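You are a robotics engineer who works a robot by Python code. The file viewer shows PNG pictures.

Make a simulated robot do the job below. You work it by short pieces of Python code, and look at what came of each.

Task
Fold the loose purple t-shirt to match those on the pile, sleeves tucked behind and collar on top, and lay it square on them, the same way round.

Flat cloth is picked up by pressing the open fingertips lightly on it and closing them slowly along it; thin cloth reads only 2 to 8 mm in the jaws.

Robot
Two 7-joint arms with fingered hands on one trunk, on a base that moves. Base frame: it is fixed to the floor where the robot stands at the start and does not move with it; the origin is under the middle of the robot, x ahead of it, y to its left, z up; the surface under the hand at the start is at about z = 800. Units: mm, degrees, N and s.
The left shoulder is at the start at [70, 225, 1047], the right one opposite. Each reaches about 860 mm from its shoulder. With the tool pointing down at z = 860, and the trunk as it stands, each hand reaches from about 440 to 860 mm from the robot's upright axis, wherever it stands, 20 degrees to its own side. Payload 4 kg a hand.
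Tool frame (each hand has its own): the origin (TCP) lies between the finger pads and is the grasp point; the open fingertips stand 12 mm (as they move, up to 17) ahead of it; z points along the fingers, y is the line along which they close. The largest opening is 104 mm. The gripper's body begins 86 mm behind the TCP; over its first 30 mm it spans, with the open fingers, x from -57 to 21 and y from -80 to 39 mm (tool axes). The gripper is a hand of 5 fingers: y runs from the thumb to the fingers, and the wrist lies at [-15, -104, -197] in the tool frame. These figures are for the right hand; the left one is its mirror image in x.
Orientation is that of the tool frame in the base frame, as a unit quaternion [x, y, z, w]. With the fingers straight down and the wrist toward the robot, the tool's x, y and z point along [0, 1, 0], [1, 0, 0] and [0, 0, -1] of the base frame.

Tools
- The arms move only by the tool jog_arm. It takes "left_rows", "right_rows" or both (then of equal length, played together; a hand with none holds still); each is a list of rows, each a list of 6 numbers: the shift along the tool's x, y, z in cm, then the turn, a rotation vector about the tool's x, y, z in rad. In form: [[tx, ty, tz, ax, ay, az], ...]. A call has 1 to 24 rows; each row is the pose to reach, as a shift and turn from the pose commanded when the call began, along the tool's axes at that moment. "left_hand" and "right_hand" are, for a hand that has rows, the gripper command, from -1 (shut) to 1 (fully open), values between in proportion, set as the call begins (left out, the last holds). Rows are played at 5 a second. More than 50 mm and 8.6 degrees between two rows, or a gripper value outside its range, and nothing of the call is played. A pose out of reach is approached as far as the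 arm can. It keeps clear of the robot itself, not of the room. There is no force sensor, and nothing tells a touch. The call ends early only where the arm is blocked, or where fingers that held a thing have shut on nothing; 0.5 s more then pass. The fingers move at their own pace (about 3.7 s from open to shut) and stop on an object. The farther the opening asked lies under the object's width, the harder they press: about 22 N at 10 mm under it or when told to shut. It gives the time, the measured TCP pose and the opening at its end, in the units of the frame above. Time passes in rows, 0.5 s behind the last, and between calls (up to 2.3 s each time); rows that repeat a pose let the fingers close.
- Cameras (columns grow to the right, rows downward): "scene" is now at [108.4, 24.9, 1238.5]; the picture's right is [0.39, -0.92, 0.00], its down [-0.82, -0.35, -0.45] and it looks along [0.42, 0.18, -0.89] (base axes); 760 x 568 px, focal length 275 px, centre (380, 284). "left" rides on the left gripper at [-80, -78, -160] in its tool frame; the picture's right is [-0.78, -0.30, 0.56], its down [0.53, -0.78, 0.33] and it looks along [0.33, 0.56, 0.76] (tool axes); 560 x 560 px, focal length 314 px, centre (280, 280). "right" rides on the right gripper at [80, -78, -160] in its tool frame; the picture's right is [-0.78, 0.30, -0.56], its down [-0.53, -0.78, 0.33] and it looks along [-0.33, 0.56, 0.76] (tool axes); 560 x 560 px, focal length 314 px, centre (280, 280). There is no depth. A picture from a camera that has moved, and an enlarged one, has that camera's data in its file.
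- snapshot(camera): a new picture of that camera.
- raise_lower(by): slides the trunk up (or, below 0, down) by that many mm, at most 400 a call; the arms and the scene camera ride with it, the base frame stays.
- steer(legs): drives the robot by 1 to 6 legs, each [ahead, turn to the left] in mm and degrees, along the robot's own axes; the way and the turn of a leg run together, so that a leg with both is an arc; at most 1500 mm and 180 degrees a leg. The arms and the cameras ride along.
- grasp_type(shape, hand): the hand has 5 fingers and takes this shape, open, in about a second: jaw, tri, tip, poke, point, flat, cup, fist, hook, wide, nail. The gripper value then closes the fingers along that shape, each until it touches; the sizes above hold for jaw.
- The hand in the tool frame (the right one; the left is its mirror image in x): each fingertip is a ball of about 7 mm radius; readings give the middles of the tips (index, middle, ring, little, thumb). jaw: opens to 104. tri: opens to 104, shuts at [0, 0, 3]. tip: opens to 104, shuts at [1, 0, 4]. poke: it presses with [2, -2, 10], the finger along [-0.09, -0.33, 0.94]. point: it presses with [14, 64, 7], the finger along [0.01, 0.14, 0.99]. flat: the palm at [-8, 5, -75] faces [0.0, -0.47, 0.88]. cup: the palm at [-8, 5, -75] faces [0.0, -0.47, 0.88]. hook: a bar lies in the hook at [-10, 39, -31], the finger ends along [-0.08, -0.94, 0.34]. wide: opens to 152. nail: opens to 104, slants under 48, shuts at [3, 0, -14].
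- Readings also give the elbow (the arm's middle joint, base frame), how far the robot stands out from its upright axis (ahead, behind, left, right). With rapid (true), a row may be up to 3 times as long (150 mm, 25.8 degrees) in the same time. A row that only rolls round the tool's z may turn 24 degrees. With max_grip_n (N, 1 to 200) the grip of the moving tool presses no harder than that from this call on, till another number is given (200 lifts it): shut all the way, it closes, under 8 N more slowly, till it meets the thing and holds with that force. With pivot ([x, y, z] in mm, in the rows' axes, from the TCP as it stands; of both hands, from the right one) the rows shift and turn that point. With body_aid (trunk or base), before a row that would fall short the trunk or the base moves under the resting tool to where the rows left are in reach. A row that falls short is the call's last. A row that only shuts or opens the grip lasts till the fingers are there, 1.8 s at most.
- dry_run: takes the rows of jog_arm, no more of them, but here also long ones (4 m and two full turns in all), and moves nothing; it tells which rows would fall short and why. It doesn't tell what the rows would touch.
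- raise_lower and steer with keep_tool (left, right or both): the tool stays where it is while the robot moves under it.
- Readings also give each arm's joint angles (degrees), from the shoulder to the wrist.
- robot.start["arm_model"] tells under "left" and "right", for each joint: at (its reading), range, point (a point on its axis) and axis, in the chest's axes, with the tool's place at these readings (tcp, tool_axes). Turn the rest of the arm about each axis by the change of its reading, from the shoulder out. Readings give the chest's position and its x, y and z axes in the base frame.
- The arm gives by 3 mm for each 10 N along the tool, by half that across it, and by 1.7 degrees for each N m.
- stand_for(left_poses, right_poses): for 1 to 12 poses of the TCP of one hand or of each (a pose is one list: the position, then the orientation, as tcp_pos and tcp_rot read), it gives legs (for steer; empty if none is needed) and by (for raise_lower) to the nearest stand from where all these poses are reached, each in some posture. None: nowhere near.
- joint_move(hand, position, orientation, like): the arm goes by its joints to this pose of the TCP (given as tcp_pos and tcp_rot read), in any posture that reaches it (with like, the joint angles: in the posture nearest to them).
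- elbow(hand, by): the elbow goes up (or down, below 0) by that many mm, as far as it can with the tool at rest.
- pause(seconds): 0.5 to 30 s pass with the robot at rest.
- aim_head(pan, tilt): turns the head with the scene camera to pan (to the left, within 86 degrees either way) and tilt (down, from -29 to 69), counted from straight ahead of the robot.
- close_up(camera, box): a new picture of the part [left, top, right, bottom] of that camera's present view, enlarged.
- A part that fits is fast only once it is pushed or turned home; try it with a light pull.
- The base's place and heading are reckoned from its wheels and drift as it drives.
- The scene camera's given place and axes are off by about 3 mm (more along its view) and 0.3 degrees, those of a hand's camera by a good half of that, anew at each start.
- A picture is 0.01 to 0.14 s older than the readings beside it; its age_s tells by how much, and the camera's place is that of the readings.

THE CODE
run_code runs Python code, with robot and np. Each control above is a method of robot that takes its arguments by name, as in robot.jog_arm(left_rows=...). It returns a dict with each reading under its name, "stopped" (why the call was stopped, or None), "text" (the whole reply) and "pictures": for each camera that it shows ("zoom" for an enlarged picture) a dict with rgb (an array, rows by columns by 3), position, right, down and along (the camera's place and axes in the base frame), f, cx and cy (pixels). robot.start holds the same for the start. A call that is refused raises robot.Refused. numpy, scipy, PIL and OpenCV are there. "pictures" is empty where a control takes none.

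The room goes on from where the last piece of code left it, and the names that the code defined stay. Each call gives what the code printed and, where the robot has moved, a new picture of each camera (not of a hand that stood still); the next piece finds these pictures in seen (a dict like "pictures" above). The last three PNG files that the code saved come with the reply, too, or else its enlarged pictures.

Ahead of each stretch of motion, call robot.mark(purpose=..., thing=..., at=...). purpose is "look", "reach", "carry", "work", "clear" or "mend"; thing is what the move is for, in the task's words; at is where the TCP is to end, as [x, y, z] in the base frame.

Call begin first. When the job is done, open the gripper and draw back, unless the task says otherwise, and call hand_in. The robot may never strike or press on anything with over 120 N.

Request:
begin()

```text
The code runs in /workdir/runs/start0.
clock: 0.0
left_tcp_pos: [468.4, 393.2, 1107.6]
left_tcp_rot: [0.707, 0.707, -0.001, 0.002]
left_width: 103.6
left_shape: jaw
left_fingertips: [[-6.0, 57.8, 3.1], [10.5, 59.3, 4.2], [27.6, 59.9, 0.0], [42.6, 57.6, -19.2], [0.9, -58.6, 1.4]]
left_joint angles: [116.0, 73.8, -71.7, 102.7, 88.8, -98.1, 28.5]
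left_elbow: [166.0, 537.0, 1101.0]
right_tcp_pos: [631.1, -63.8, 1013.4]
right_tcp_rot: [0.707, 0.707, 0.0, 0.0]
right_width: 103.6
right_shape: jaw
right_fingertips: [[6.3, 58.7, 3.0], [-10.5, 58.7, 3.8], [-28.5, 59.1, -0.2], [-43.3, 56.9, -19.5], [0.1, -59.1, 2.7]]
right_joint angles: [96.6, 21.1, -70.2, 82.9, -119.0, 93.5, -124.0]
right_elbow: [382.0, -326.0, 1090.0]
trunk travel left (down, up): [-542.0, 398.0]
robot x, y, heading: [1.9, -1.3, 0.0]
stands out: [710.0, 270.0, 600.0, 400.0]
chest position: [0.2, 0.1, 1047.3]
chest axes: [[1.0, 0.0, -0.0002], [0.0, 1.0, -0.0001], [0.0002, 0.0001, 1.0]]
head pan, tilt: [23.0, 63.0]
at 0 s; pictures: scene, right, left
```

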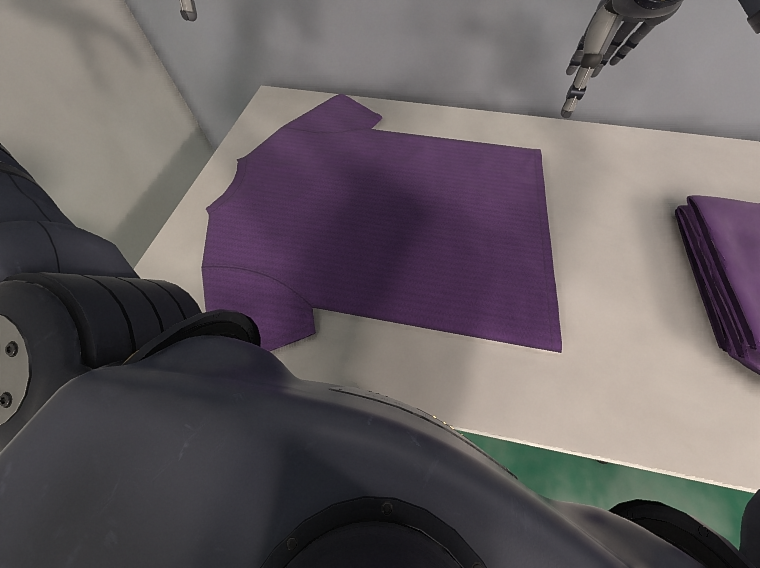

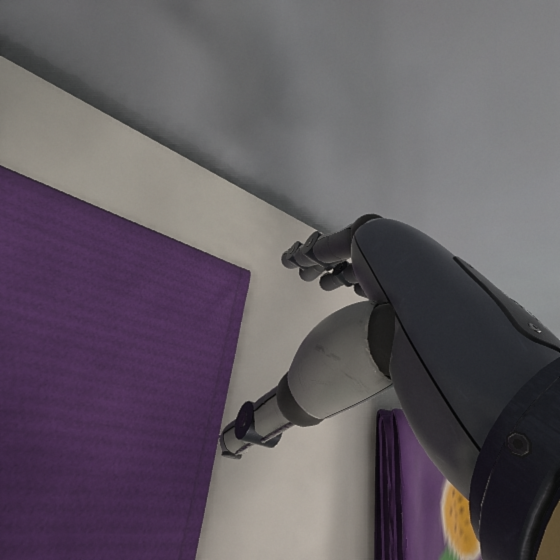

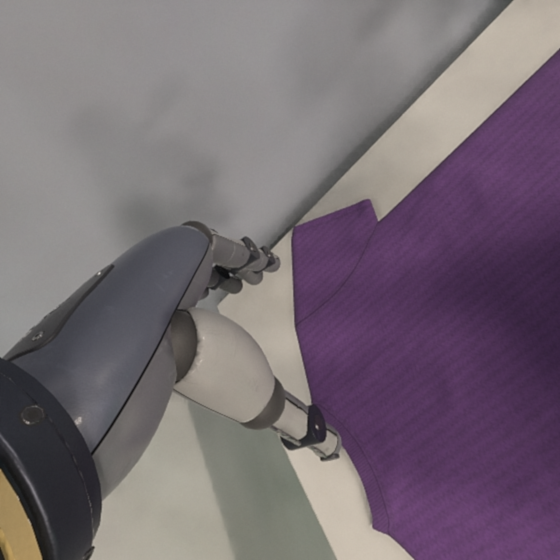

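```python
import pickle, os
from PIL import Image
print(robot.start.keys())
print(robot.start['arm_model'])
S0=robot.start['pictures']
for k,v in S0.items(): print(k,{a:b for a,b in v.items() if a!='rgb'})
robot.mark(purpose="look",thing="pile of folded shirts",at=[631,-64,1013])
r=robot.aim_head(pan=-25,tilt=58)
print(r['text'])
```

```text
dict_keys(['stopped', 'text', 'clock', 'left_tcp_pos', 'left_tcp_rot', 'left_width', 'left_shape', 'left_fingertips', 'left_joint angles', 'left_elbow', 'right_tcp_pos', 'right_tcp_rot', 'right_width', 'right_shape', 'right_fingertips', 'right_joint angles', 'right_elbow', 'trunk travel left (down, up)', 'robot x, y, heading', 'stands out', 'chest position', 'chest axes', 'head pan, tilt', 'pictures', 'arm_model'])
{'left': {'at': [116.01, 73.77, -71.68, 102.65, 88.77, -98.08, 28.45], 'range': [[-66.0, 170.0], [-23.0, 147.0], [-147.0, 147.0], [2.0, 144.0], [-164.0, 164.0], [-115.0, 115.0], [-172.0, 172.0]], 'point': [[69.8, 154.8, 0.1], [69.8, 224.8, 0.1], [94.7, 319.9, 12.3], [166.3, 536.4, 54.3], [234.7, 507.4, 123.0], [363.2, 408.5, 257.7], [396.4, 408.4, 213.8]], 'axis': [[0.0, -1.0, -0.0001], [-0.4387, -0.0001, 0.8986], [-0.2511, -0.9601, -0.1227], [0.6877, -0.0877, -0.7207], [-0.6096, 0.4692, -0.6389], [-0.3794, -0.8804, -0.2846], [-0.6034, 0.0023, 0.7974]], 'slides': [False, False, False, False, False, False, False], 'tcp': [468.0, 392.9, 60.7], 'tool_axes': [[-0.0006, 1.0, -0.0033], [1.0, 0.0007, 0.002], [0.002, -0.0033, -1.0]]}, 'right': {'at': [96.59, 21.06, -70.22, 82.89, -119.0, 93.52, -124.04], 'range': [[-66.0, 170.0], [-23.0, 147.0], [-147.0, 147.0], [2.0, 144.0], [-164.0, 164.0], [-115.0, 115.0], [-172.0, 172.0]], 'point': [[69.8, -155.2, 0.1], [69.8, -225.2, 0.0], [161.6, -260.7, 10.7], [381.7, -326.2, 42.9], [440.0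, -253.4, 82.4], [526.3, -79.1, 163.6], [559.4, -79.1, 119.7]], 'axis': [[0.0, -1.0, -0.0001], [0.1149, 0.0001, -0.9934], [0.927, -0.3593, 0.1072], [-0.2289, -0.3159, 0.9208], [0.4094, 0.8269, 0.3855], [-0.6615, 0.5601, -0.4987], [0.602, -0.0001, -0.7985]], 'slides': [False, False, False, False, False, False, False], 'tcp': [630.8, -64.1, -33.6], 'tool_axes': [[0.0004, 1.0, 0.0002], [1.0, -0.0004, 0.0002], [0.0002, 0.0002, -1.0]]}}
scene {'position': array([ 108.4,   24.9, 1238.5]), 'right': array([ 3.909e-01, -9.205e-01,  1.000e-04]), 'down': array([-0.82  , -0.3482, -0.4542]), 'along': array([ 0.4181,  0.1775, -0.8909]), 'f': 274.7, 'cx': 380.0, 'cy': 284.0, 'age_s': 0.135}
right {'position': array([ 553.9,   16. , 1173.2]), 'right': array([ 0.295 , -0.7758,  0.5577]), 'down': array([-0.7769, -0.5345, -0.3326]), 'along': array([ 0.5562, -0.3353, -0.7605]), 'f': 313.6, 'cx': 280.0, 'cy': 280.0, 'age_s': 0.109}
left {'position': array([ 391. ,  313.3, 1267.9]), 'right': array([-0.2944, -0.7786, -0.5542]), 'down': array([-0.7762,  0.5331, -0.3367]), 'along': array([ 0.5575,  0.331 , -0.7613]), 'f': 313.6, 'cx': 280.0, 'cy': 280.0, 'age_s': 0.108}
clock: 1.6
left_tcp_pos: [468.4, 393.2, 1107.6]
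left_tcp_rot: [0.707, 0.707, -0.001, 0.002]
left_width: 103.6
left_shape: jaw
left_fingertips: [[-6.0, 57.8, 3.1], [10.5, 59.3, 4.2], [27.6, 59.9, 0.0], [42.6, 57.6, -19.2], [0.9, -58.6, 1.4]]
left_joint angles: [116.0, 73.8, -71.7, 102.6, 88.8, -98.1, 28.5]
left_elbow: [166.0, 537.0, 1101.0]
right_tcp_pos: [631.1, -63.8, 1013.4]
right_tcp_rot: [0.707, 0.707, 0.0, 0.0]
right_width: 103.6
right_shape: jaw
right_fingertips: [[6.3, 58.7, 3.0], [-10.5, 58.7, 3.8], [-28.5, 59.1, -0.2], [-43.3, 56.9, -19.5], [0.1, -59.1, 2.7]]
right_joint angles: [96.6, 21.1, -70.2, 82.9, -119.0, 93.5, -124.0]
right_elbow: [382.0, -326.0, 1090.0]
trunk travel left (down, up): [-542.0, 398.0]
robot x, y, heading: [1.9, -1.3, 0.0]
stands out: [710.0, 270.0, 600.0, 400.0]
chest position: [0.2, 0.1, 1047.3]
chest axes: [[1.0, 0.0, -0.0002], [0.0, 1.0, -0.0001], [0.0002, 0.0001, 1.0]]
head pan, tilt: [-25.0, 58.0]
at 2 s; pictures: scene
```

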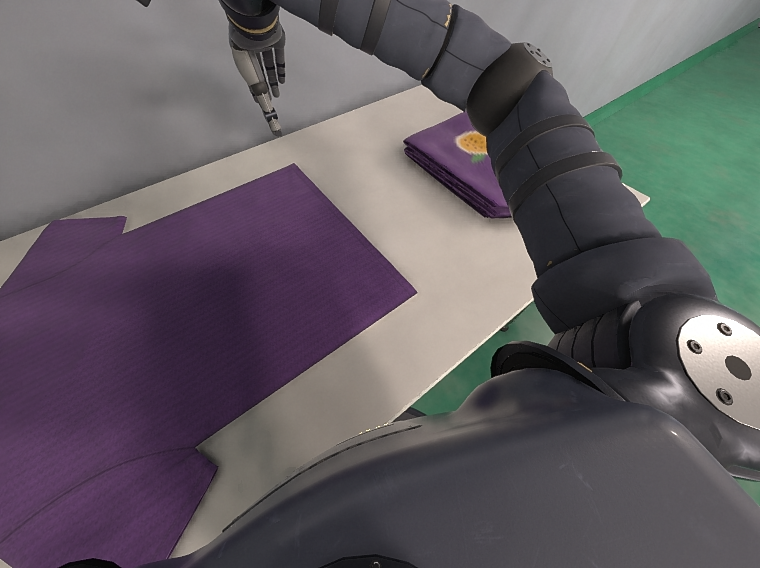

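```python
import cv2
from scipy.spatial.transform import Rotation as Rot
def ray(p,u,v):
    return p['along']+p['right']*(u-p['cx'])/p['f']+p['down']*(v-p['cy'])/p['f']
def px2w(p,u,v,z=800):
    d=ray(p,u,v); t=(z-p['position'][2])/d[2]; return p['position']+t*d
def w2px(p,P):
    d=np.asarray(P,float)-p['position']; zz=d@p['along']
    return np.stack([p['cx']+p['f']*(d@p['right'])/zz,p['cy']+p['f']*(d@p['down'])/zz],-1)
def ortho(p,z=800,xr=(100,900),yr=(-800,700),s=1.0,grid=100,gain=1.0):
    xs=np.arange(xr[1],xr[0],-1/s); ys=np.arange(yr[1],yr[0],-1/s)
    X,Y=np.meshgrid(xs,ys,indexing='ij'); P=np.stack([X,Y,np.full_like(X,z)],-1)
    uv=w2px(p,P).astype(np.float32)
    ok=((P-p['position'])@p['along'])>0
    uv[~ok]=-10
    im=cv2.remap(np.ascontiguousarray(p['rgb']),uv[...,0]-0.5,uv[...,1]-0.5,cv2.INTER_CUBIC)
    if gain!=1: im=np.clip(im.astype(float)*gain,0,255).astype(np.uint8)
    if grid:
        ov=im.copy()
        for x in range(int(np.ceil(xr[0]/grid)*grid),xr[1]+1,grid):
            r_=int((xr[1]-x)*s); cv2.line(ov,(0,r_),(im.shape[1],r_),(0,255,255),1); cv2.putText(im,str(x),(2,r_-2),0,0.4,(255,255,0),1); cv2.putText(ov,str(x),(2,r_-2),0,0.4,(255,255,0),1)
        for y in range(int(np.ceil(yr[0]/grid)*grid),yr[1]+1,grid):
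            c=int((yr[1]-y)*s); cv2.line(ov,(c,0),(c,im.shape[0]),(0,255,255),1); cv2.putText(im,str(y),(c+2,12),0,0.4,(255,255,0),1); cv2.putText(ov,str(y),(c+2,12),0,0.4,(255,255,0),1)
        im=cv2.addWeighted(im,0.7,ov,0.3,0)
    return im
def save(im,n): Image.fromarray(im).save(n)
S1=seen['scene']
save(ortho(S0['scene']),'o0.png'); save(ortho(S1),'o1.png')
z=robot.close_up(camera='scene',box=[390,70,560,240])
Z1=z['pictures']['zoom']; save(Z1['rgb'],'z1.png')
print({a:b for a,b in Z1.items() if a!='rgb'},Z1['rgb'].shape)
```

```text
{'position': array([ 112.6,  -29. , 1244.2]), 'right': array([-4.233e-01, -9.060e-01,  2.000e-04]), 'down': array([-0.7685,  0.359 , -0.5296]), 'along': array([ 0.4797, -0.2243, -0.8483]), 'f': 917.9, 'cx': 62.6, 'cy': 715.0, 'age_s': 0.125} (568, 760, 3)
at 2 s; pictures: o0.png, o1.png, z1.png
```

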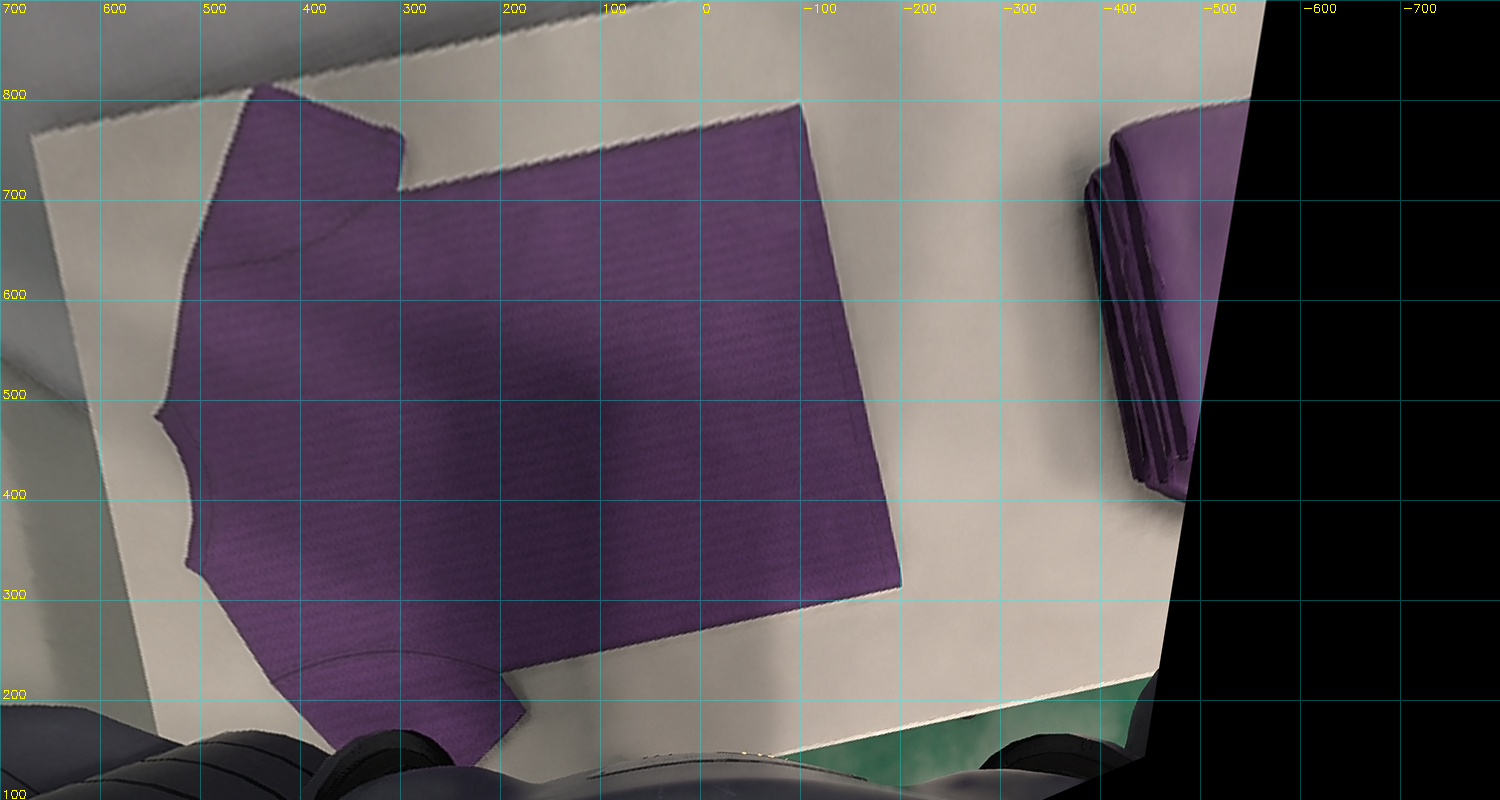

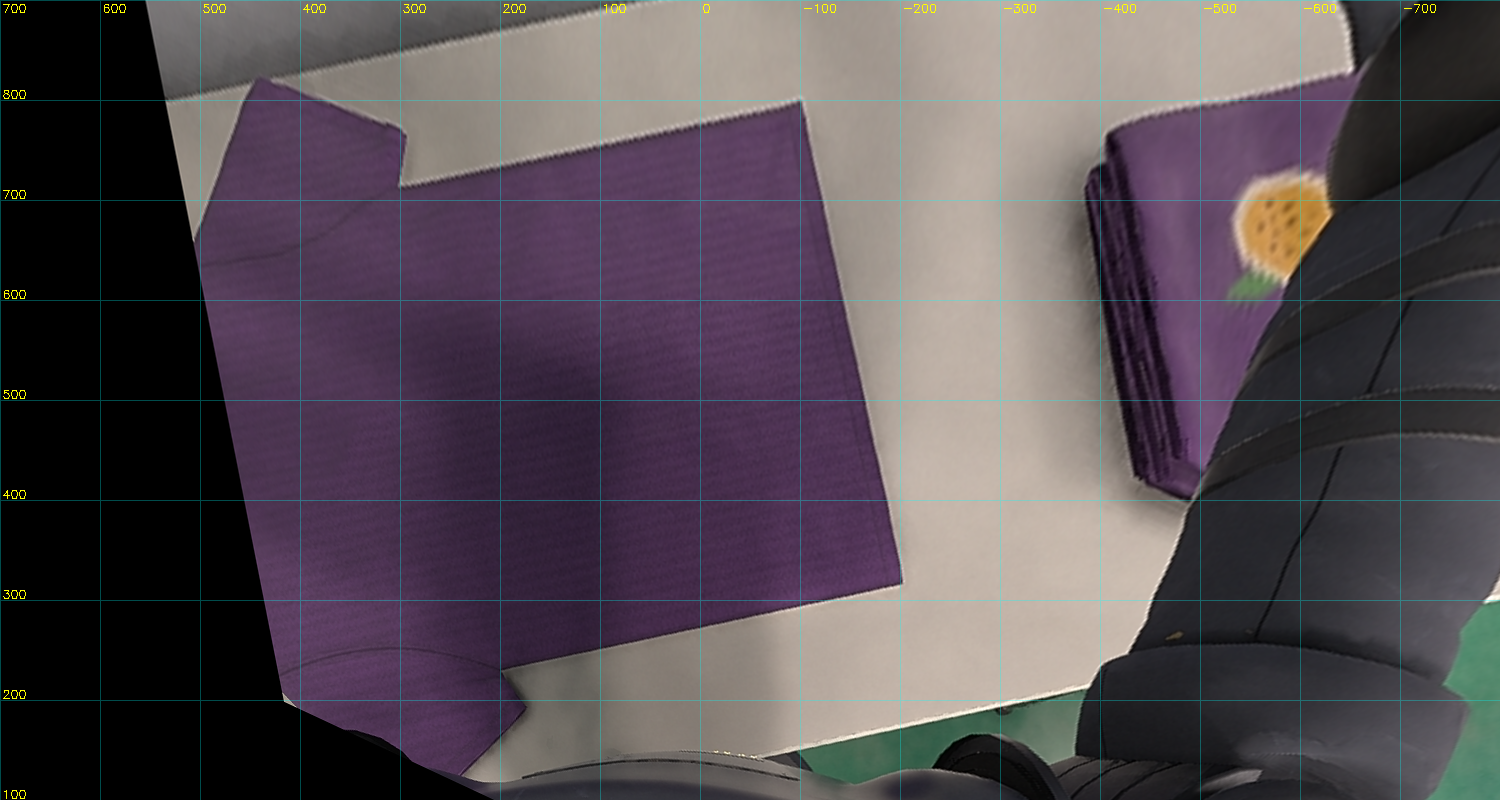

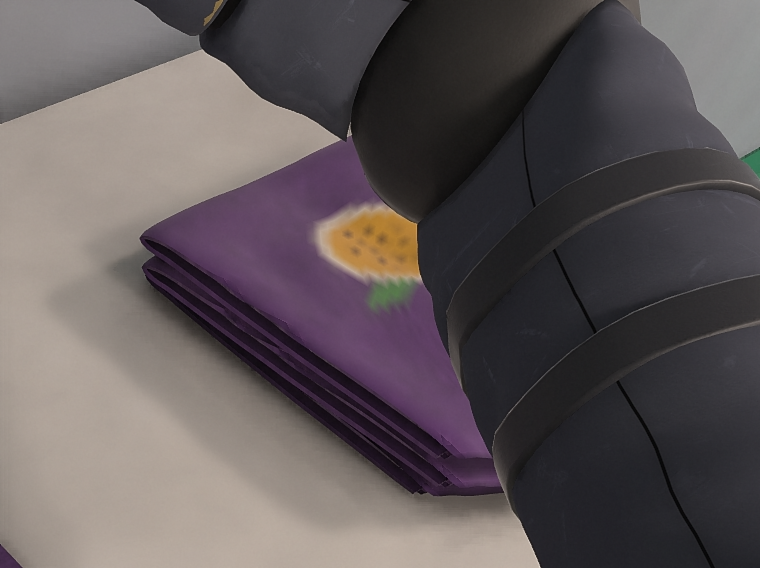

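```python
z=robot.close_up(camera='scene',box=[395,125,525,225]); Z2=z['pictures']['zoom']
def bright(im,g=0.6): return (255*(im/255.0)**g).astype(np.uint8)
save(bright(Z2['rgb']),'a.png')
z=robot.close_up(camera='right',box=[350,390,520,560]); Z3=z['pictures']['zoom']; save(bright(Z3['rgb']),'b.png')
z=robot.close_up(camera='left',box=[270,370,460,560]); Z4=z['pictures']['zoom']; save(bright(Z4['rgb']),'c.png')
```

```text
at 2 s; pictures: a.png, b.png, c.png
```

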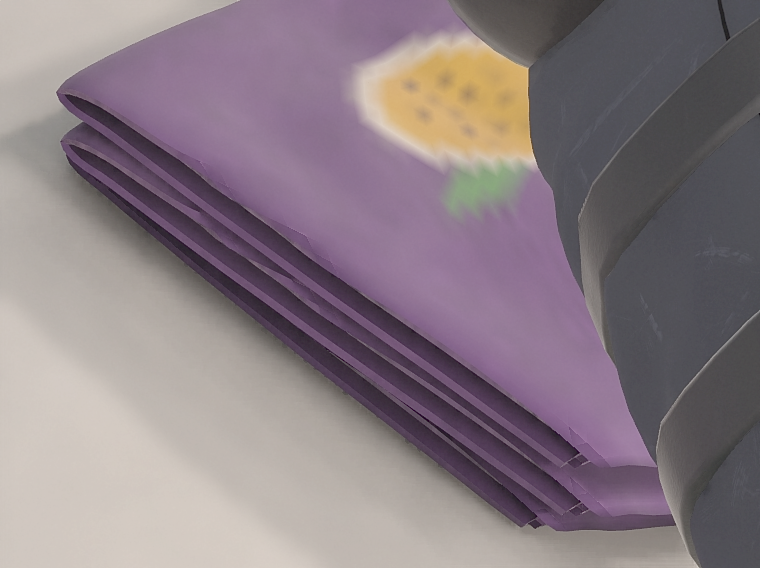

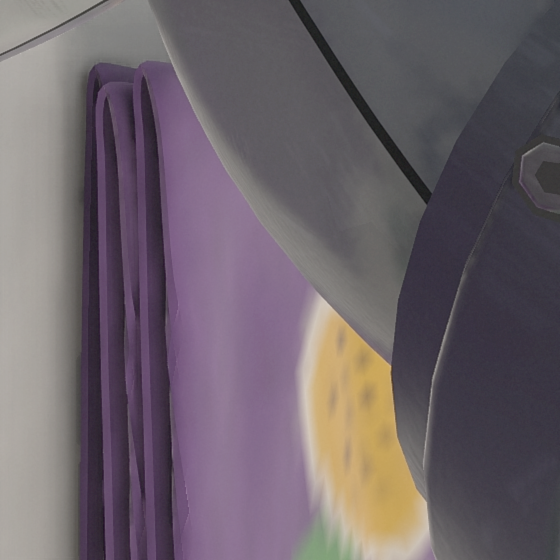

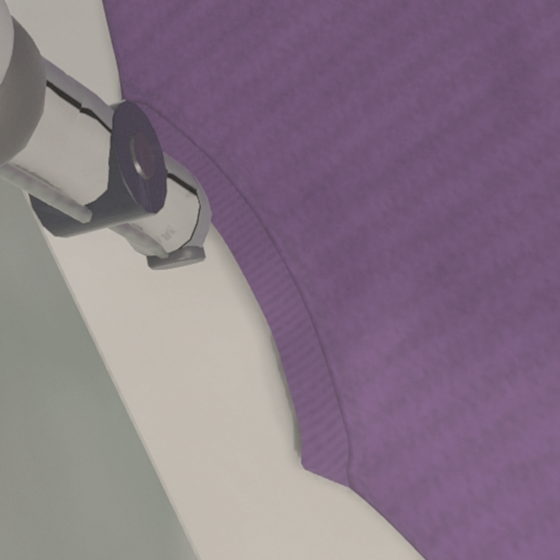

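```python
def tri(obs):
    A=np.zeros((3,3)); b=np.zeros(3)
    for p,u,v in obs:
        d=ray(p,u,v); d=d/np.linalg.norm(d); M=np.eye(3)-np.outer(d,d); A+=M; b+=M@p['position']
    X=np.linalg.solve(A,b)
    return X,[np.round(w2px(p,X)-[u,v],1) for p,u,v in obs]
save(np.vstack([ortho(S0['right'],xr=(400,950),yr=(-700,700)),ortho(S0['left'],xr=(400,950),yr=(-700,700))]),'o2.png')
print(tri([(S0['scene'],541.5,149.5),(S1,296,163.5),(S0['right'],250.5,270.5)]))
print(tri([(S0['scene'],375,129),(S1,123,232),(S0['left'],379,221)]))
print(tri([(S0['scene'],206,209),(S0['left'],373,528)]))
print(tri([(Z2,57,94),(Z3,140,68),(S0['scene'],688,197)]))
print(tri([(Z2,61,143),(Z3,103,88),(S0['scene'],676,209)]))
print([ (k,type(v)) for k,v in robot.start.items()])
print([m for m in dir(robot) if not m.startswith('_')])
```

```text
(array([ 823.97859816, -106.32069936,  781.43099829]), [array([-0.5,  0.4]), array([-0.5,  0. ]), array([1.3, 0.4])])
(array([725.64794139, 303.66172882, 791.79864191]), [array([-1. , -0.9]), array([1.5, 0.9]), array([ 0.3, -1.1])])
(array([334.97917713, 518.64411398, 796.87998042]), [array([-0.6,  0. ]), array([ 0.3, -0.9])])
(array([ 713.91796891, -378.87306084,  836.41110697]), [array([ 5.1, -4.7]), array([-12.1,  -0.4]), array([ 1.6, -1.2])])
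(array([ 704.95828833, -378.54065719,  815.1955657 ]), [array([6.1, 0.7]), array([-14.3,  -0.9]), array([ 3.2, -2.4])])
[('stopped', <class 'NoneType'>), ('text', <class 'str'>), ('clock', <class 'float'>), ('left_tcp_pos', <class 'list'>), ('left_tcp_rot', <class 'list'>), ('left_width', <class 'float'>), ('left_shape', <class 'str'>), ('left_fingertips', <class 'list'>), ('left_joint angles', <class 'list'>), ('left_elbow', <class 'list'>), ('right_tcp_pos', <class 'list'>), ('right_tcp_rot', <class 'list'>), ('right_width', <class 'float'>), ('right_shape', <class 'str'>), ('right_fingertips', <class 'list'>), ('right_joint angles', <class 'list'>), ('right_elbow', <class 'list'>), ('trunk travel left (down, up)', <class 'list'>), ('robot x, y, heading', <class 'list'>), ('stands out', <class 'list'>), ('chest position', <class 'list'>), ('chest axes', <class 'list'>), ('head pan, tilt', <class 'list'>), ('pictures', <class 'dict'>), ('arm_model', <class 'dict'>)]
['Refused', 'start']
at 2 s; pictures: o2.png
```

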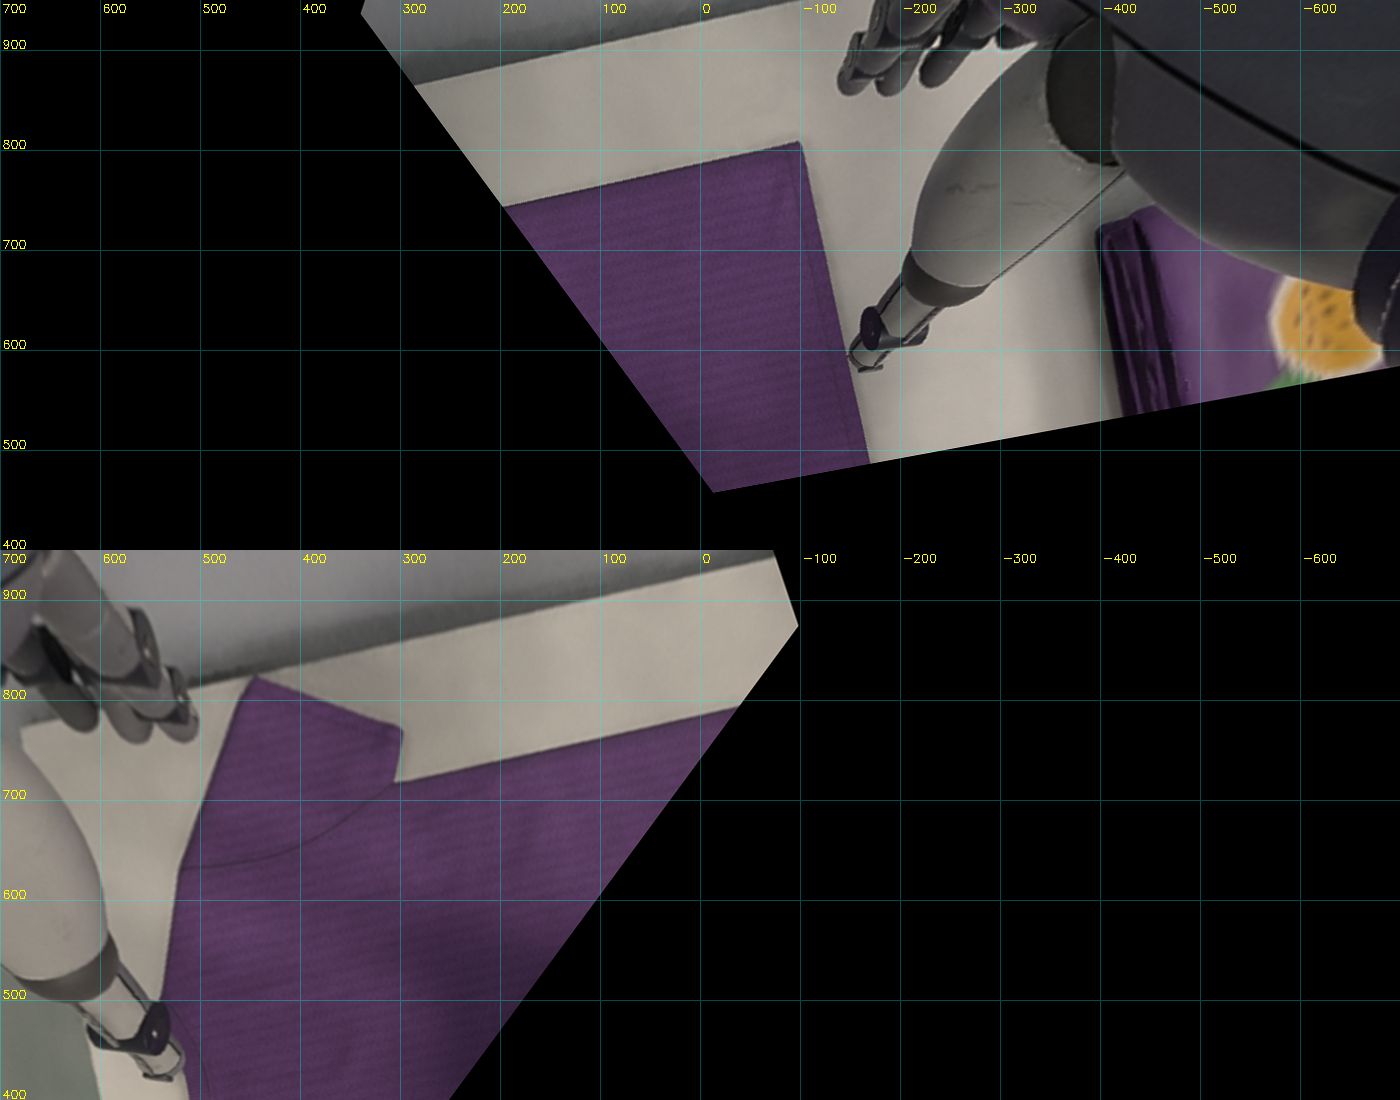

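```python
def zoomat(cam,p,P,half=32):
    u,v=w2px(p,P); H,W=p['rgb'].shape[:2]
    hw=half*W/H
    u=np.clip(u,hw,W-hw); v=np.clip(v,half,H-half)
    return robot.close_up(camera=cam,box=[int(u-hw),int(v-half),int(u+hw),int(v+half)])['pictures']['zoom']
za=zoomat('scene',S1,[800,-101,800],47); zb=zoomat('right',S0['right'],[808,-99,800],46)
zc=zoomat('scene',S1,[750,330,800],47); zd=zoomat('left',S0['left'],[750,330,800],46)
def padh(im,H=568): return np.pad(im,((0,H-im.shape[0]),(0,0),(0,0)))
save(np.hstack([za['rgb'],padh(zb['rgb'])]),'a.png'); save(np.hstack([zc['rgb'],padh(zd['rgb'])]),'b.png')
```

```text
at 2 s; pictures: a.png, b.png
```

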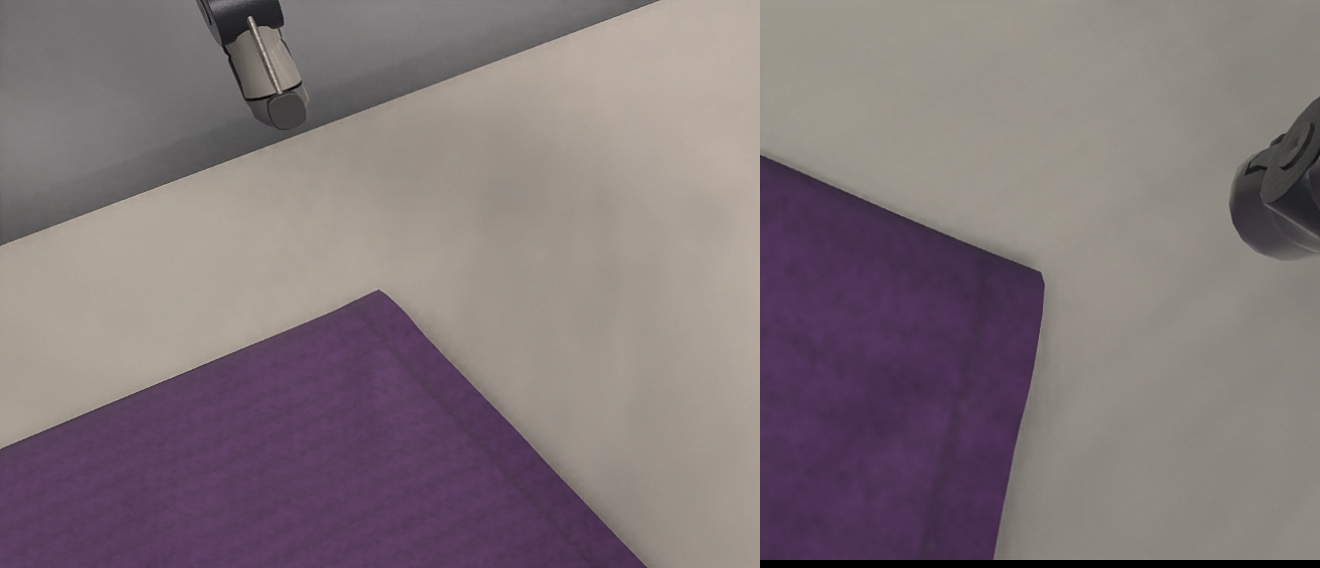

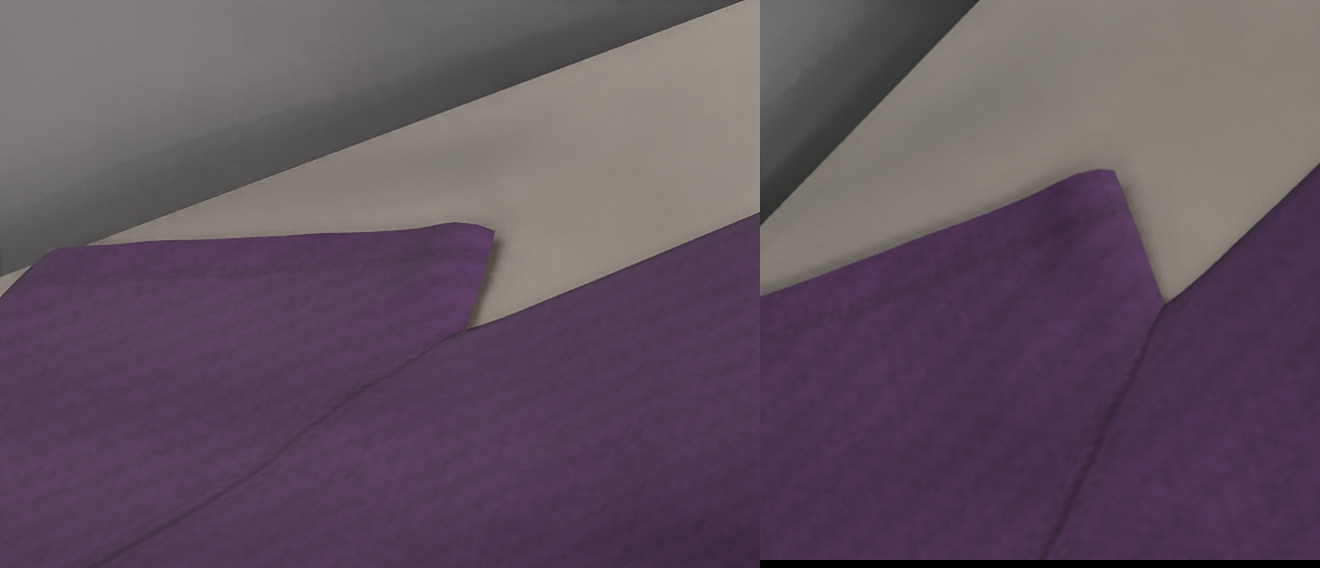

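```python
print(tri([(za,379,290),(zb,1041-760,272)]))
print(tri([(zc,494,231),(zd,1114-760,171)]))
print(tri([(zc,468,328),(zd,1164-760,301)]))
# thumb tip check in the scene picture
def pose(r,h): return np.array(r[h+'_tcp_pos'],float),Rot.from_quat(r[h+'_tcp_rot']).as_matrix()
p,R=pose(r,'right'); tt=p+R@np.array(r['right_fingertips'][4]); print(tt,w2px(za,tt))
AM=robot.start['arm_model']
def fk(h,q):
    m=AM[h]; dq=np.radians(np.array(q)-np.array(m['at']))
    R=np.eye(3); t=np.zeros(3); pts=[]; axs=[]
    for i in range(7):
        a=np.array(m['axis'][i]); a=a/np.linalg.norm(a); pt=np.array(m['point'][i])
        pts.append(R@pt+t); axs.append(R@a)
        Ri=Rot.from_rotvec(a*dq[i]).as_matrix(); ti=pt-Ri@pt
        t=R@ti+t; R=R@Ri
    return R@np.array(m['tcp'])+t, R@np.array(m['tool_axes']).T, np.array(pts), np.array(axs)
def ik(h,p,R,q0,it=80,margin=3):
    q=np.array(q0,float); rg=np.array(AM[h]['range']); lo=rg[:,0]+margin; hi=rg[:,1]-margin
    for k in range(it):
        pp,RR,pts,axs=fk(h,q)
        e=np.r_[(p-pp),200*Rot.from_matrix(R@RR.T).as_rotvec()]
        if np.linalg.norm(e)<0.3: break
        J=np.vstack([np.cross(axs,pp-pts).T,200*axs.T])
        act=np.ones(7,bool)
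        for _ in range(3):
            Ja=J*act; dq=Ja.T@np.linalg.solve(Ja@Ja.T+100*np.eye(6),e)
            dq=np.degrees(dq); s=min(1,15/(np.abs(dq).max()+1e-9)); dq*=s
            bad=((q<=lo+1e-6)&(dq<0))|((q>=hi-1e-6)&(dq>0))
            if not (bad&act).any(): break
            act&=~bad
        q=np.clip(q+dq,lo,hi)
    return q,np.linalg.norm(e)
for h in('left','right'):
    o=fk(h,AM[h]['at']); print(h,o[0],np.round(o[2]))
print(robot.dry_run(right_rows=[[0,20,20,0,0,0]])['text'])
```

```text
(array([ 818.34373136, -101.88249475,  787.68226318]), [array([-0.1,  0.3]), array([0.4, 0.2])])
(array([771.15077079, 296.47702339, 796.20093262]), [array([ 0.4, -1.5]), array([-0. ,  2.4])])
(array([723.76109105, 305.69015342, 794.00772199]), [array([ 0.4, -1. ]), array([-0. ,  1.7])])
[ 572.   -63.7 1010.7] [264.71359828  79.66685876]
left [468.  392.9  60.7] [[ 70. 155.   0.]
 [ 70. 225.   0.]
 [ 95. 320.  12.]
 [166. 536.  54.]
 [235. 507. 123.]
 [363. 408. 258.]
 [396. 408. 214.]]
right [630.8 -64.1 -33.6] [[  70. -155.    0.]
 [  70. -225.    0.]
 [ 162. -261.   11.]
 [ 382. -326.   43.]
 [ 440. -253.   82.]
 [ 526.  -79.  164.]
 [ 559.  -79.  120.]]
right hand would fall short: row 1 (row 1: joint 4 at its end (1 is at the shoulder); short by 45.0 mm and 0.0 degrees; no clear posture reaches the last pose from here; it does with the base 100.0 mm ahead and 0.0 to the left; with body_aid the robot looks for a place from which the rows are in reach)
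right fingertips at the last pose, as now bent (base frame): [[889.0, -58.0, 811.0], [890.0, -75.0, 810.0], [890.0, -92.0, 814.0], [888.0, -107.0, 833.0], [772.0, -64.0, 812.0]]
at 2 s; pictures: scene
```

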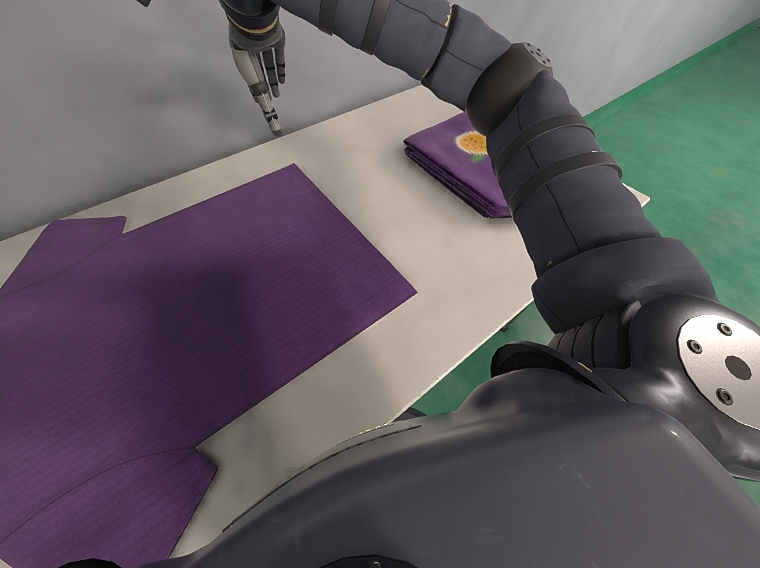

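```python
TH=np.radians(11.75)
RT=Rot.from_euler('z',TH).as_matrix()   # table frame (v,u,z) -> base
def T(v,u,z): return RT@np.array([v,u,z],float)
def toT(P): return np.asarray(P,float)@RT
def Rd(yaw,pitch=0,roll=0):
    a=np.radians(yaw)+TH
    R=np.array([[-np.sin(a),np.cos(a),0],[np.cos(a),np.sin(a),0],[0,0,-1]]).T
    return R@Rot.from_euler('x',-pitch,degrees=True).as_matrix()@Rot.from_euler('y',roll,degrees=True).as_matrix()
def rotT(axis,deg): return Rot.from_rotvec(RT@np.array(axis,float)*np.radians(deg)).as_matrix()
CMD={h:pose(r,h) for h in('left','right')}
LAST=r
def rows_for(h,path):
    p0,R0=CMD[h]
    return [list(map(float,np.r_[R0.T@(p-p0)/10,Rot.from_matrix(R0.T@R).as_rotvec()])) for p,R in path]
def slerp(Ra,Rb,s): return Ra@Rot.from_rotvec(s*Rot.from_matrix(Ra.T@Rb).as_rotvec()).as_matrix()
def ease(s): return 0.5*s+0.5*(3*s*s-2*s**3)
def line(a,b,n,e=True):
    return [(a[0]+(b[0]-a[0])*s,slerp(a[1],b[1],s)) for s in [(ease if e else (lambda x:x))((i+1)/n) for i in range(n)]]
def bez(a,ctrl,b,n):
    out=[]
    for i in range(n):
        s=ease((i+1)/n); P=[a[0]]+list(ctrl)+[b[0]]
        while len(P)>1: P=[P[j]*(1-s)+P[j+1]*s for j in range(len(P)-1)]
        out.append((P[0],slerp(a[1],b[1],s)))
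    return out
def steps(h,path):
    pp=[CMD[h]]+list(path)
    return max(np.linalg.norm(b[0]-a[0]) for a,b in zip(pp,pp[1:])),max(np.degrees(Rot.from_matrix(a[1].T@b[1]).magnitude()) for a,b in zip(pp,pp[1:]))
def gv(w): return float(np.clip(2*w/104-1,-1,1))
def tips(r,h):
    p,R=pose(r,h); return toT(p+np.array(r[h+'_fingertips'])@R.T)
def rep(r):
    print('t',r['clock'],'stopped',r['stopped'],'base',r['robot x, y, heading'],'chest z',r['chest position'][2])
    for h in('left','right'):
        p,R=pose(r,h)
        print(h,'T',np.round(toT(p),1),'err',np.round(toT(p-CMD[h][0]),1),'ang',np.round(np.degrees(Rot.from_matrix(CMD[h][1].T@R).as_rotvec()),1),'w',r[h+'_width'],'q',r[h+'_joint angles'],'elbow',np.round(toT(r[h+'_elbow'])))
        print('   tips tool',r[h+'_fingertips']); print('   tips T',np.round(tips(r,h),1).tolist())
def dry(L=None,R=None):
    kw={}
    if L: kw['left_rows']=rows_for('left',L); print('L steps',np.round(steps('left',L),1))
    if R: kw['right_rows']=rows_for('right',R); print('R steps',np.round(steps('right',R),1))
    t=robot.dry_run(**kw)['text']; print('\n'.join(l for l in t.split('\n') if 'fingertips at' not in l))
def go(L=None,R=None,lw=None,rw=None,show=True,**kw):
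    global LAST
    if L: kw['left_rows']=rows_for('left',L)
    if R: kw['right_rows']=rows_for('right',R)
    if lw is not None: kw['left_hand']=gv(lw)
    if rw is not None: kw['right_hand']=gv(rw)
    r=robot.jog_arm(**kw); LAST=r
    if L: CMD['left']=L[-1]
    if R: CMD['right']=R[-1]
    if show: rep(r)
    if r['stopped'] or 'short' in r['text']: print(r['text'])
    return r
print('hem far',toT(px2w(zb,1041-760,272,802)),'sleeve in',toT(px2w(zd,1114-760,171,802)),'armpit',toT(px2w(zd,1164-760,301,802)),'outer',toT(px2w(S0['left'],294,227,802)))
gL=(T(832,243,880),Rd(-28)); gR=(T(737,-221,880),Rd(0))
L=bez(CMD['left'],[T(790,250,1020)],gL,12); R=bez(CMD['right'],[T(730,-220,960)],gR,12)
dry(L+[(T(832,243,812),Rd(-28))],R+[(T(737,-221,812),Rd(0))])
```

```text
hem far [ 771.71119333 -260.03821682  802.        ] sleeve in [811.45851826 133.85827573 802.        ] armpit [765.79143741 152.79529748 802.        ] outer [896.03872674 268.16952254 802.        ]
L steps [68.   1.7]
R steps [68.   1.2]
every row is in reach
at 2 s; pictures: scene
```

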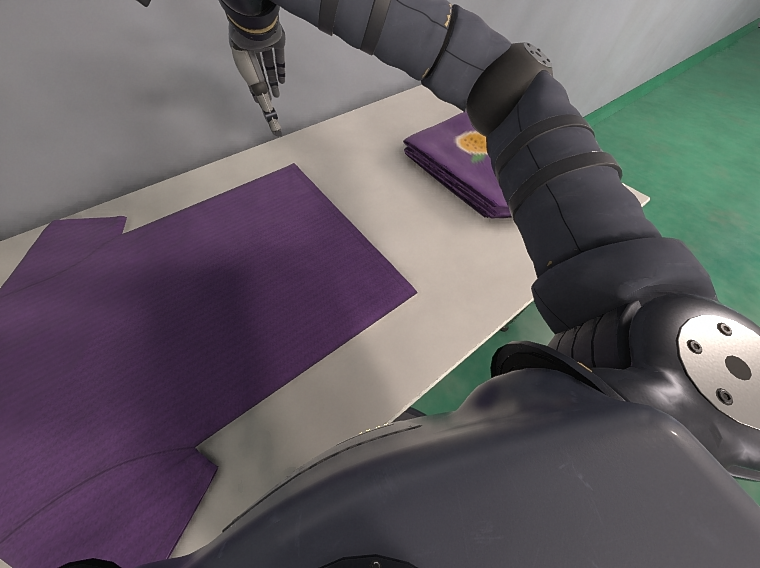

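```python
gL=(T(828,245,855),Rd(-28)); gR=(T(737,-221,855),Rd(0))
L=bez(CMD['left'],[T(790,250,1020)],gL,14); R=bez(CMD['right'],[T(730,-220,960)],gR,14)
print(steps('left',L),steps('right',R))
robot.mark(purpose="reach",thing="far sleeve and far hem corner of the loose t-shirt",at=list(T(828,245,812)))
r=go(L,R,lw=50,rw=46)
```

```text
(np.float64(36.587862323202536), np.float64(1.4451493197613998)) (np.float64(19.207785525215183), np.float64(1.0448250728863007))
t 4.8 stopped None base [1.9, -1.3, 0.0] chest z 1046.9
left T [827.9 245.7 854.9] err [-0.1  0.7 -0.1] ang [-0.1  0.1  0. ] w 49.8 q [86.8, 30.9, -70.8, 21.7, 90.5, -61.0, -30.6] elbow [ 432.  296. 1037.]
   tips tool [[-6.1, 32.3, 4.3], [11.1, 32.7, 4.6], [27.3, 33.3, 0.5], [43.6, 35.6, -12.3], [0.5, -32.7, 2.8]]
   tips T [[853.5, 225.1, 850.6], [862.0, 240.1, 850.4], [870.1, 254.1, 854.5], [879.8, 267.4, 867.3], [799.2, 261.5, 852.1]]
right T [ 736.9 -220.9  855.3] err [-0.1  0.1  0.3] ang [ 0.  -0.2  0.3] w 45.5 q [85.0, 8.5, -74.6, 43.3, -119.0, 62.2, -155.3] elbow [ 338. -331. 1023.]
   tips tool [[6.0, 29.6, 4.1], [-10.9, 30.9, 4.1], [-27.5, 30.9, 0.9], [-41.5, 33.0, -11.9], [0.2, -31.0, 3.6]]
   tips T [[766.5, -215.1, 851.2], [767.7, -232.0, 851.2], [767.6, -248.6, 854.5], [769.6, -262.5, 867.3], [705.9, -220.5, 851.7]]
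at 5 s; pictures: scene, right, left
```

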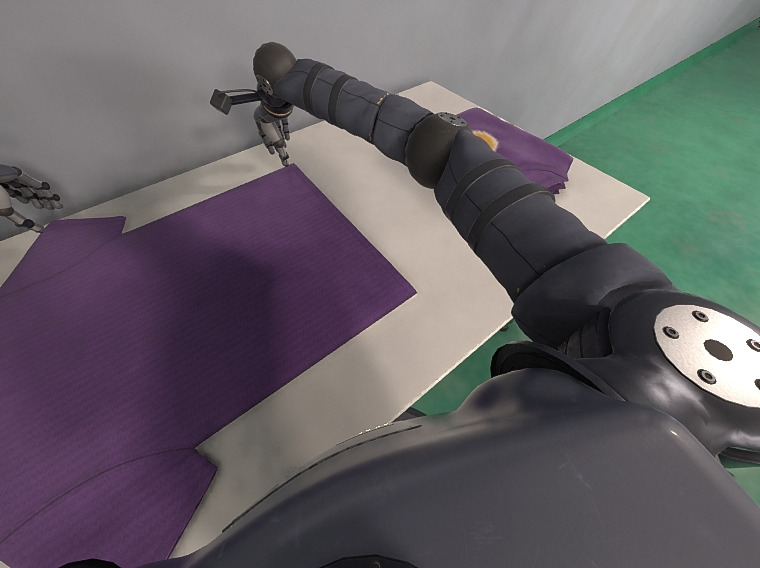

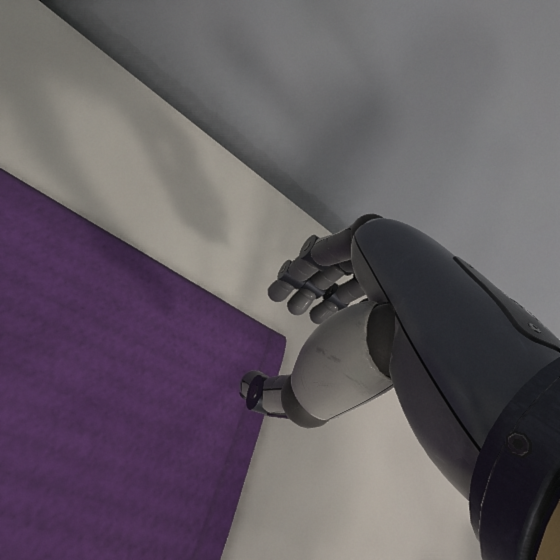

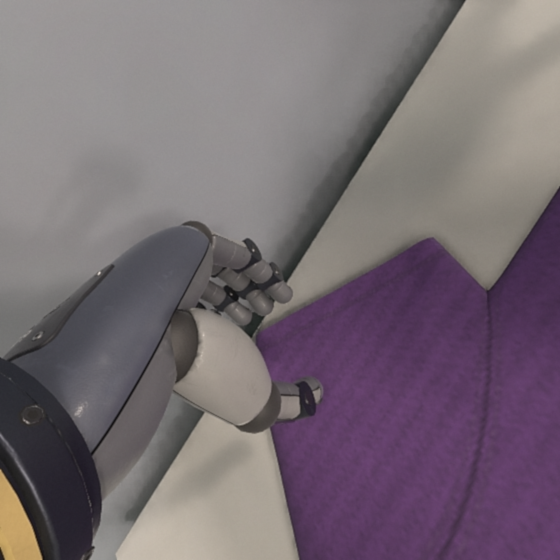

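```python
S2=dict(seen)
Z5=robot.close_up(camera='scene',box=[455,95,595,200])['pictures']['zoom']; save(bright(Z5['rgb'],0.7),'a.png')
ze=zoomat('right',S2['right'],T(771,-260,802),46); zf=zoomat('left',S2['left'],T(790,143,802),46)
save(np.hstack([ze['rgb'],zf['rgb']]),'b.png')
def orthoT(p,z=800,vr=(100,920),ur=(-1000,520),s=1.0,grid=100,g=0.75):
    q=dict(p)
    for k in('position','right','down','along'): q[k]=toT(p[k])
    q['rgb']=bright(p['rgb'],g)
    return ortho(q,z,vr,ur,s,grid)
a=orthoT(Z5,845,(200,700),(-900,-450),1.6,50); b=orthoT(Z1,845,(200,700),(-900,-450),1.6,50)
save(np.hstack([b,a]),'c.png')
```

```text
at 5 s; pictures: a.png, b.png, c.png
```

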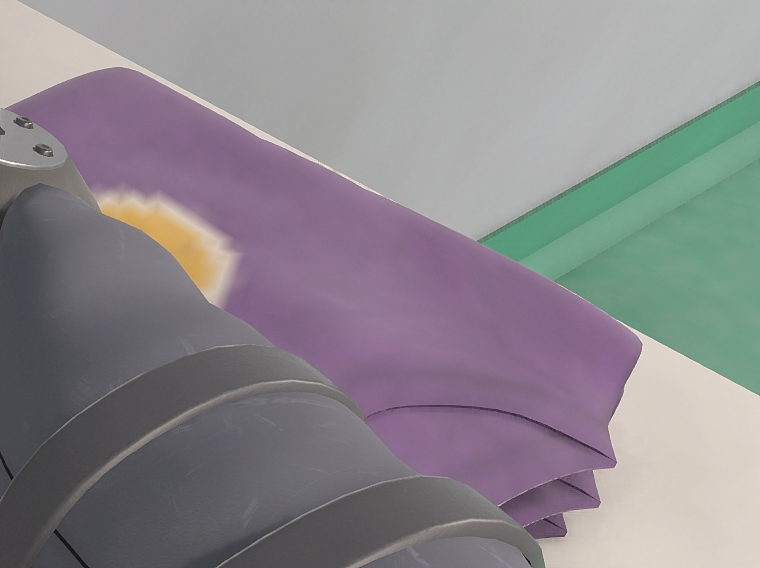

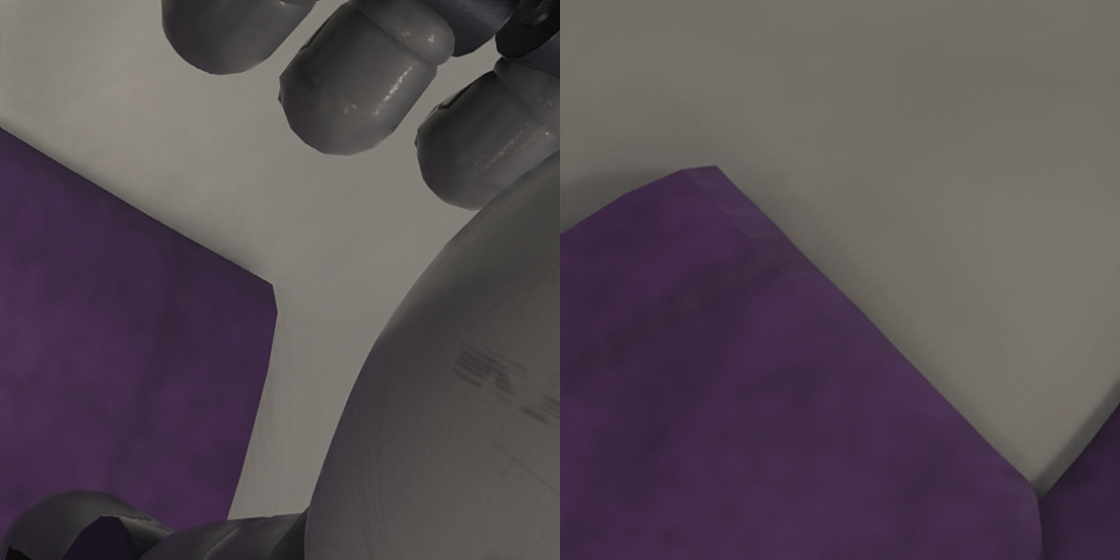

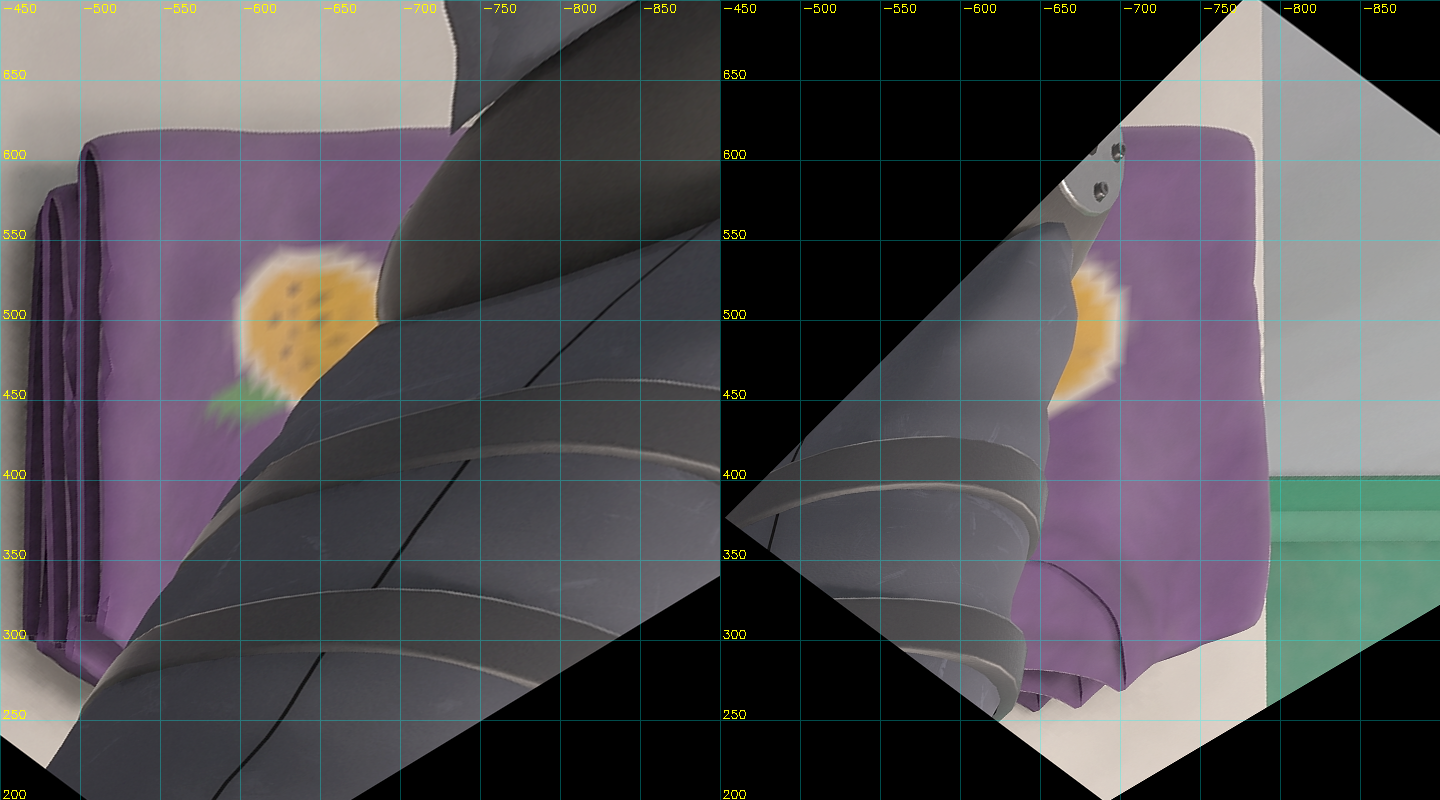

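```python
for o in ([(zb,1041-760,272),(ze,273,286)],[(zd,1114-760,171),(zf,717-560,166)],[(zd,1164-760,301),(zf,1039-560,497)]):
    X,e=tri(o); print(np.round(toT(X),1),e)
from scipy.optimize import least_squares
def corr(p,x):
    q=dict(p); M=np.array([p['right'],p['down'],p['along']]).T
    M2=M@Rot.from_rotvec(np.radians(x[:3])).as_matrix()
    q['right'],q['down'],q['along']=M2.T; q['position']=p['position']+M@x[3:6]; return q
a=orthoT(S2['left'],802,(650,920),(50,400),2,50); b=orthoT(S2['right'],802,(650,920),(-350,0),2,50)
save(np.hstack([a,b]),'c.png')
```

```text
[ 769.7 -258.6  804. ] [array([-2.7,  2. ]), array([ 5.1, -2.7])]
[807.4 135.9 806. ] [array([-1.3,  4.7]), array([  1. , -12.5])]
[762.8 155.  805.5] [array([-3. ,  5.4]), array([  5.5, -16.5])]
at 5 s; pictures: c.png
```

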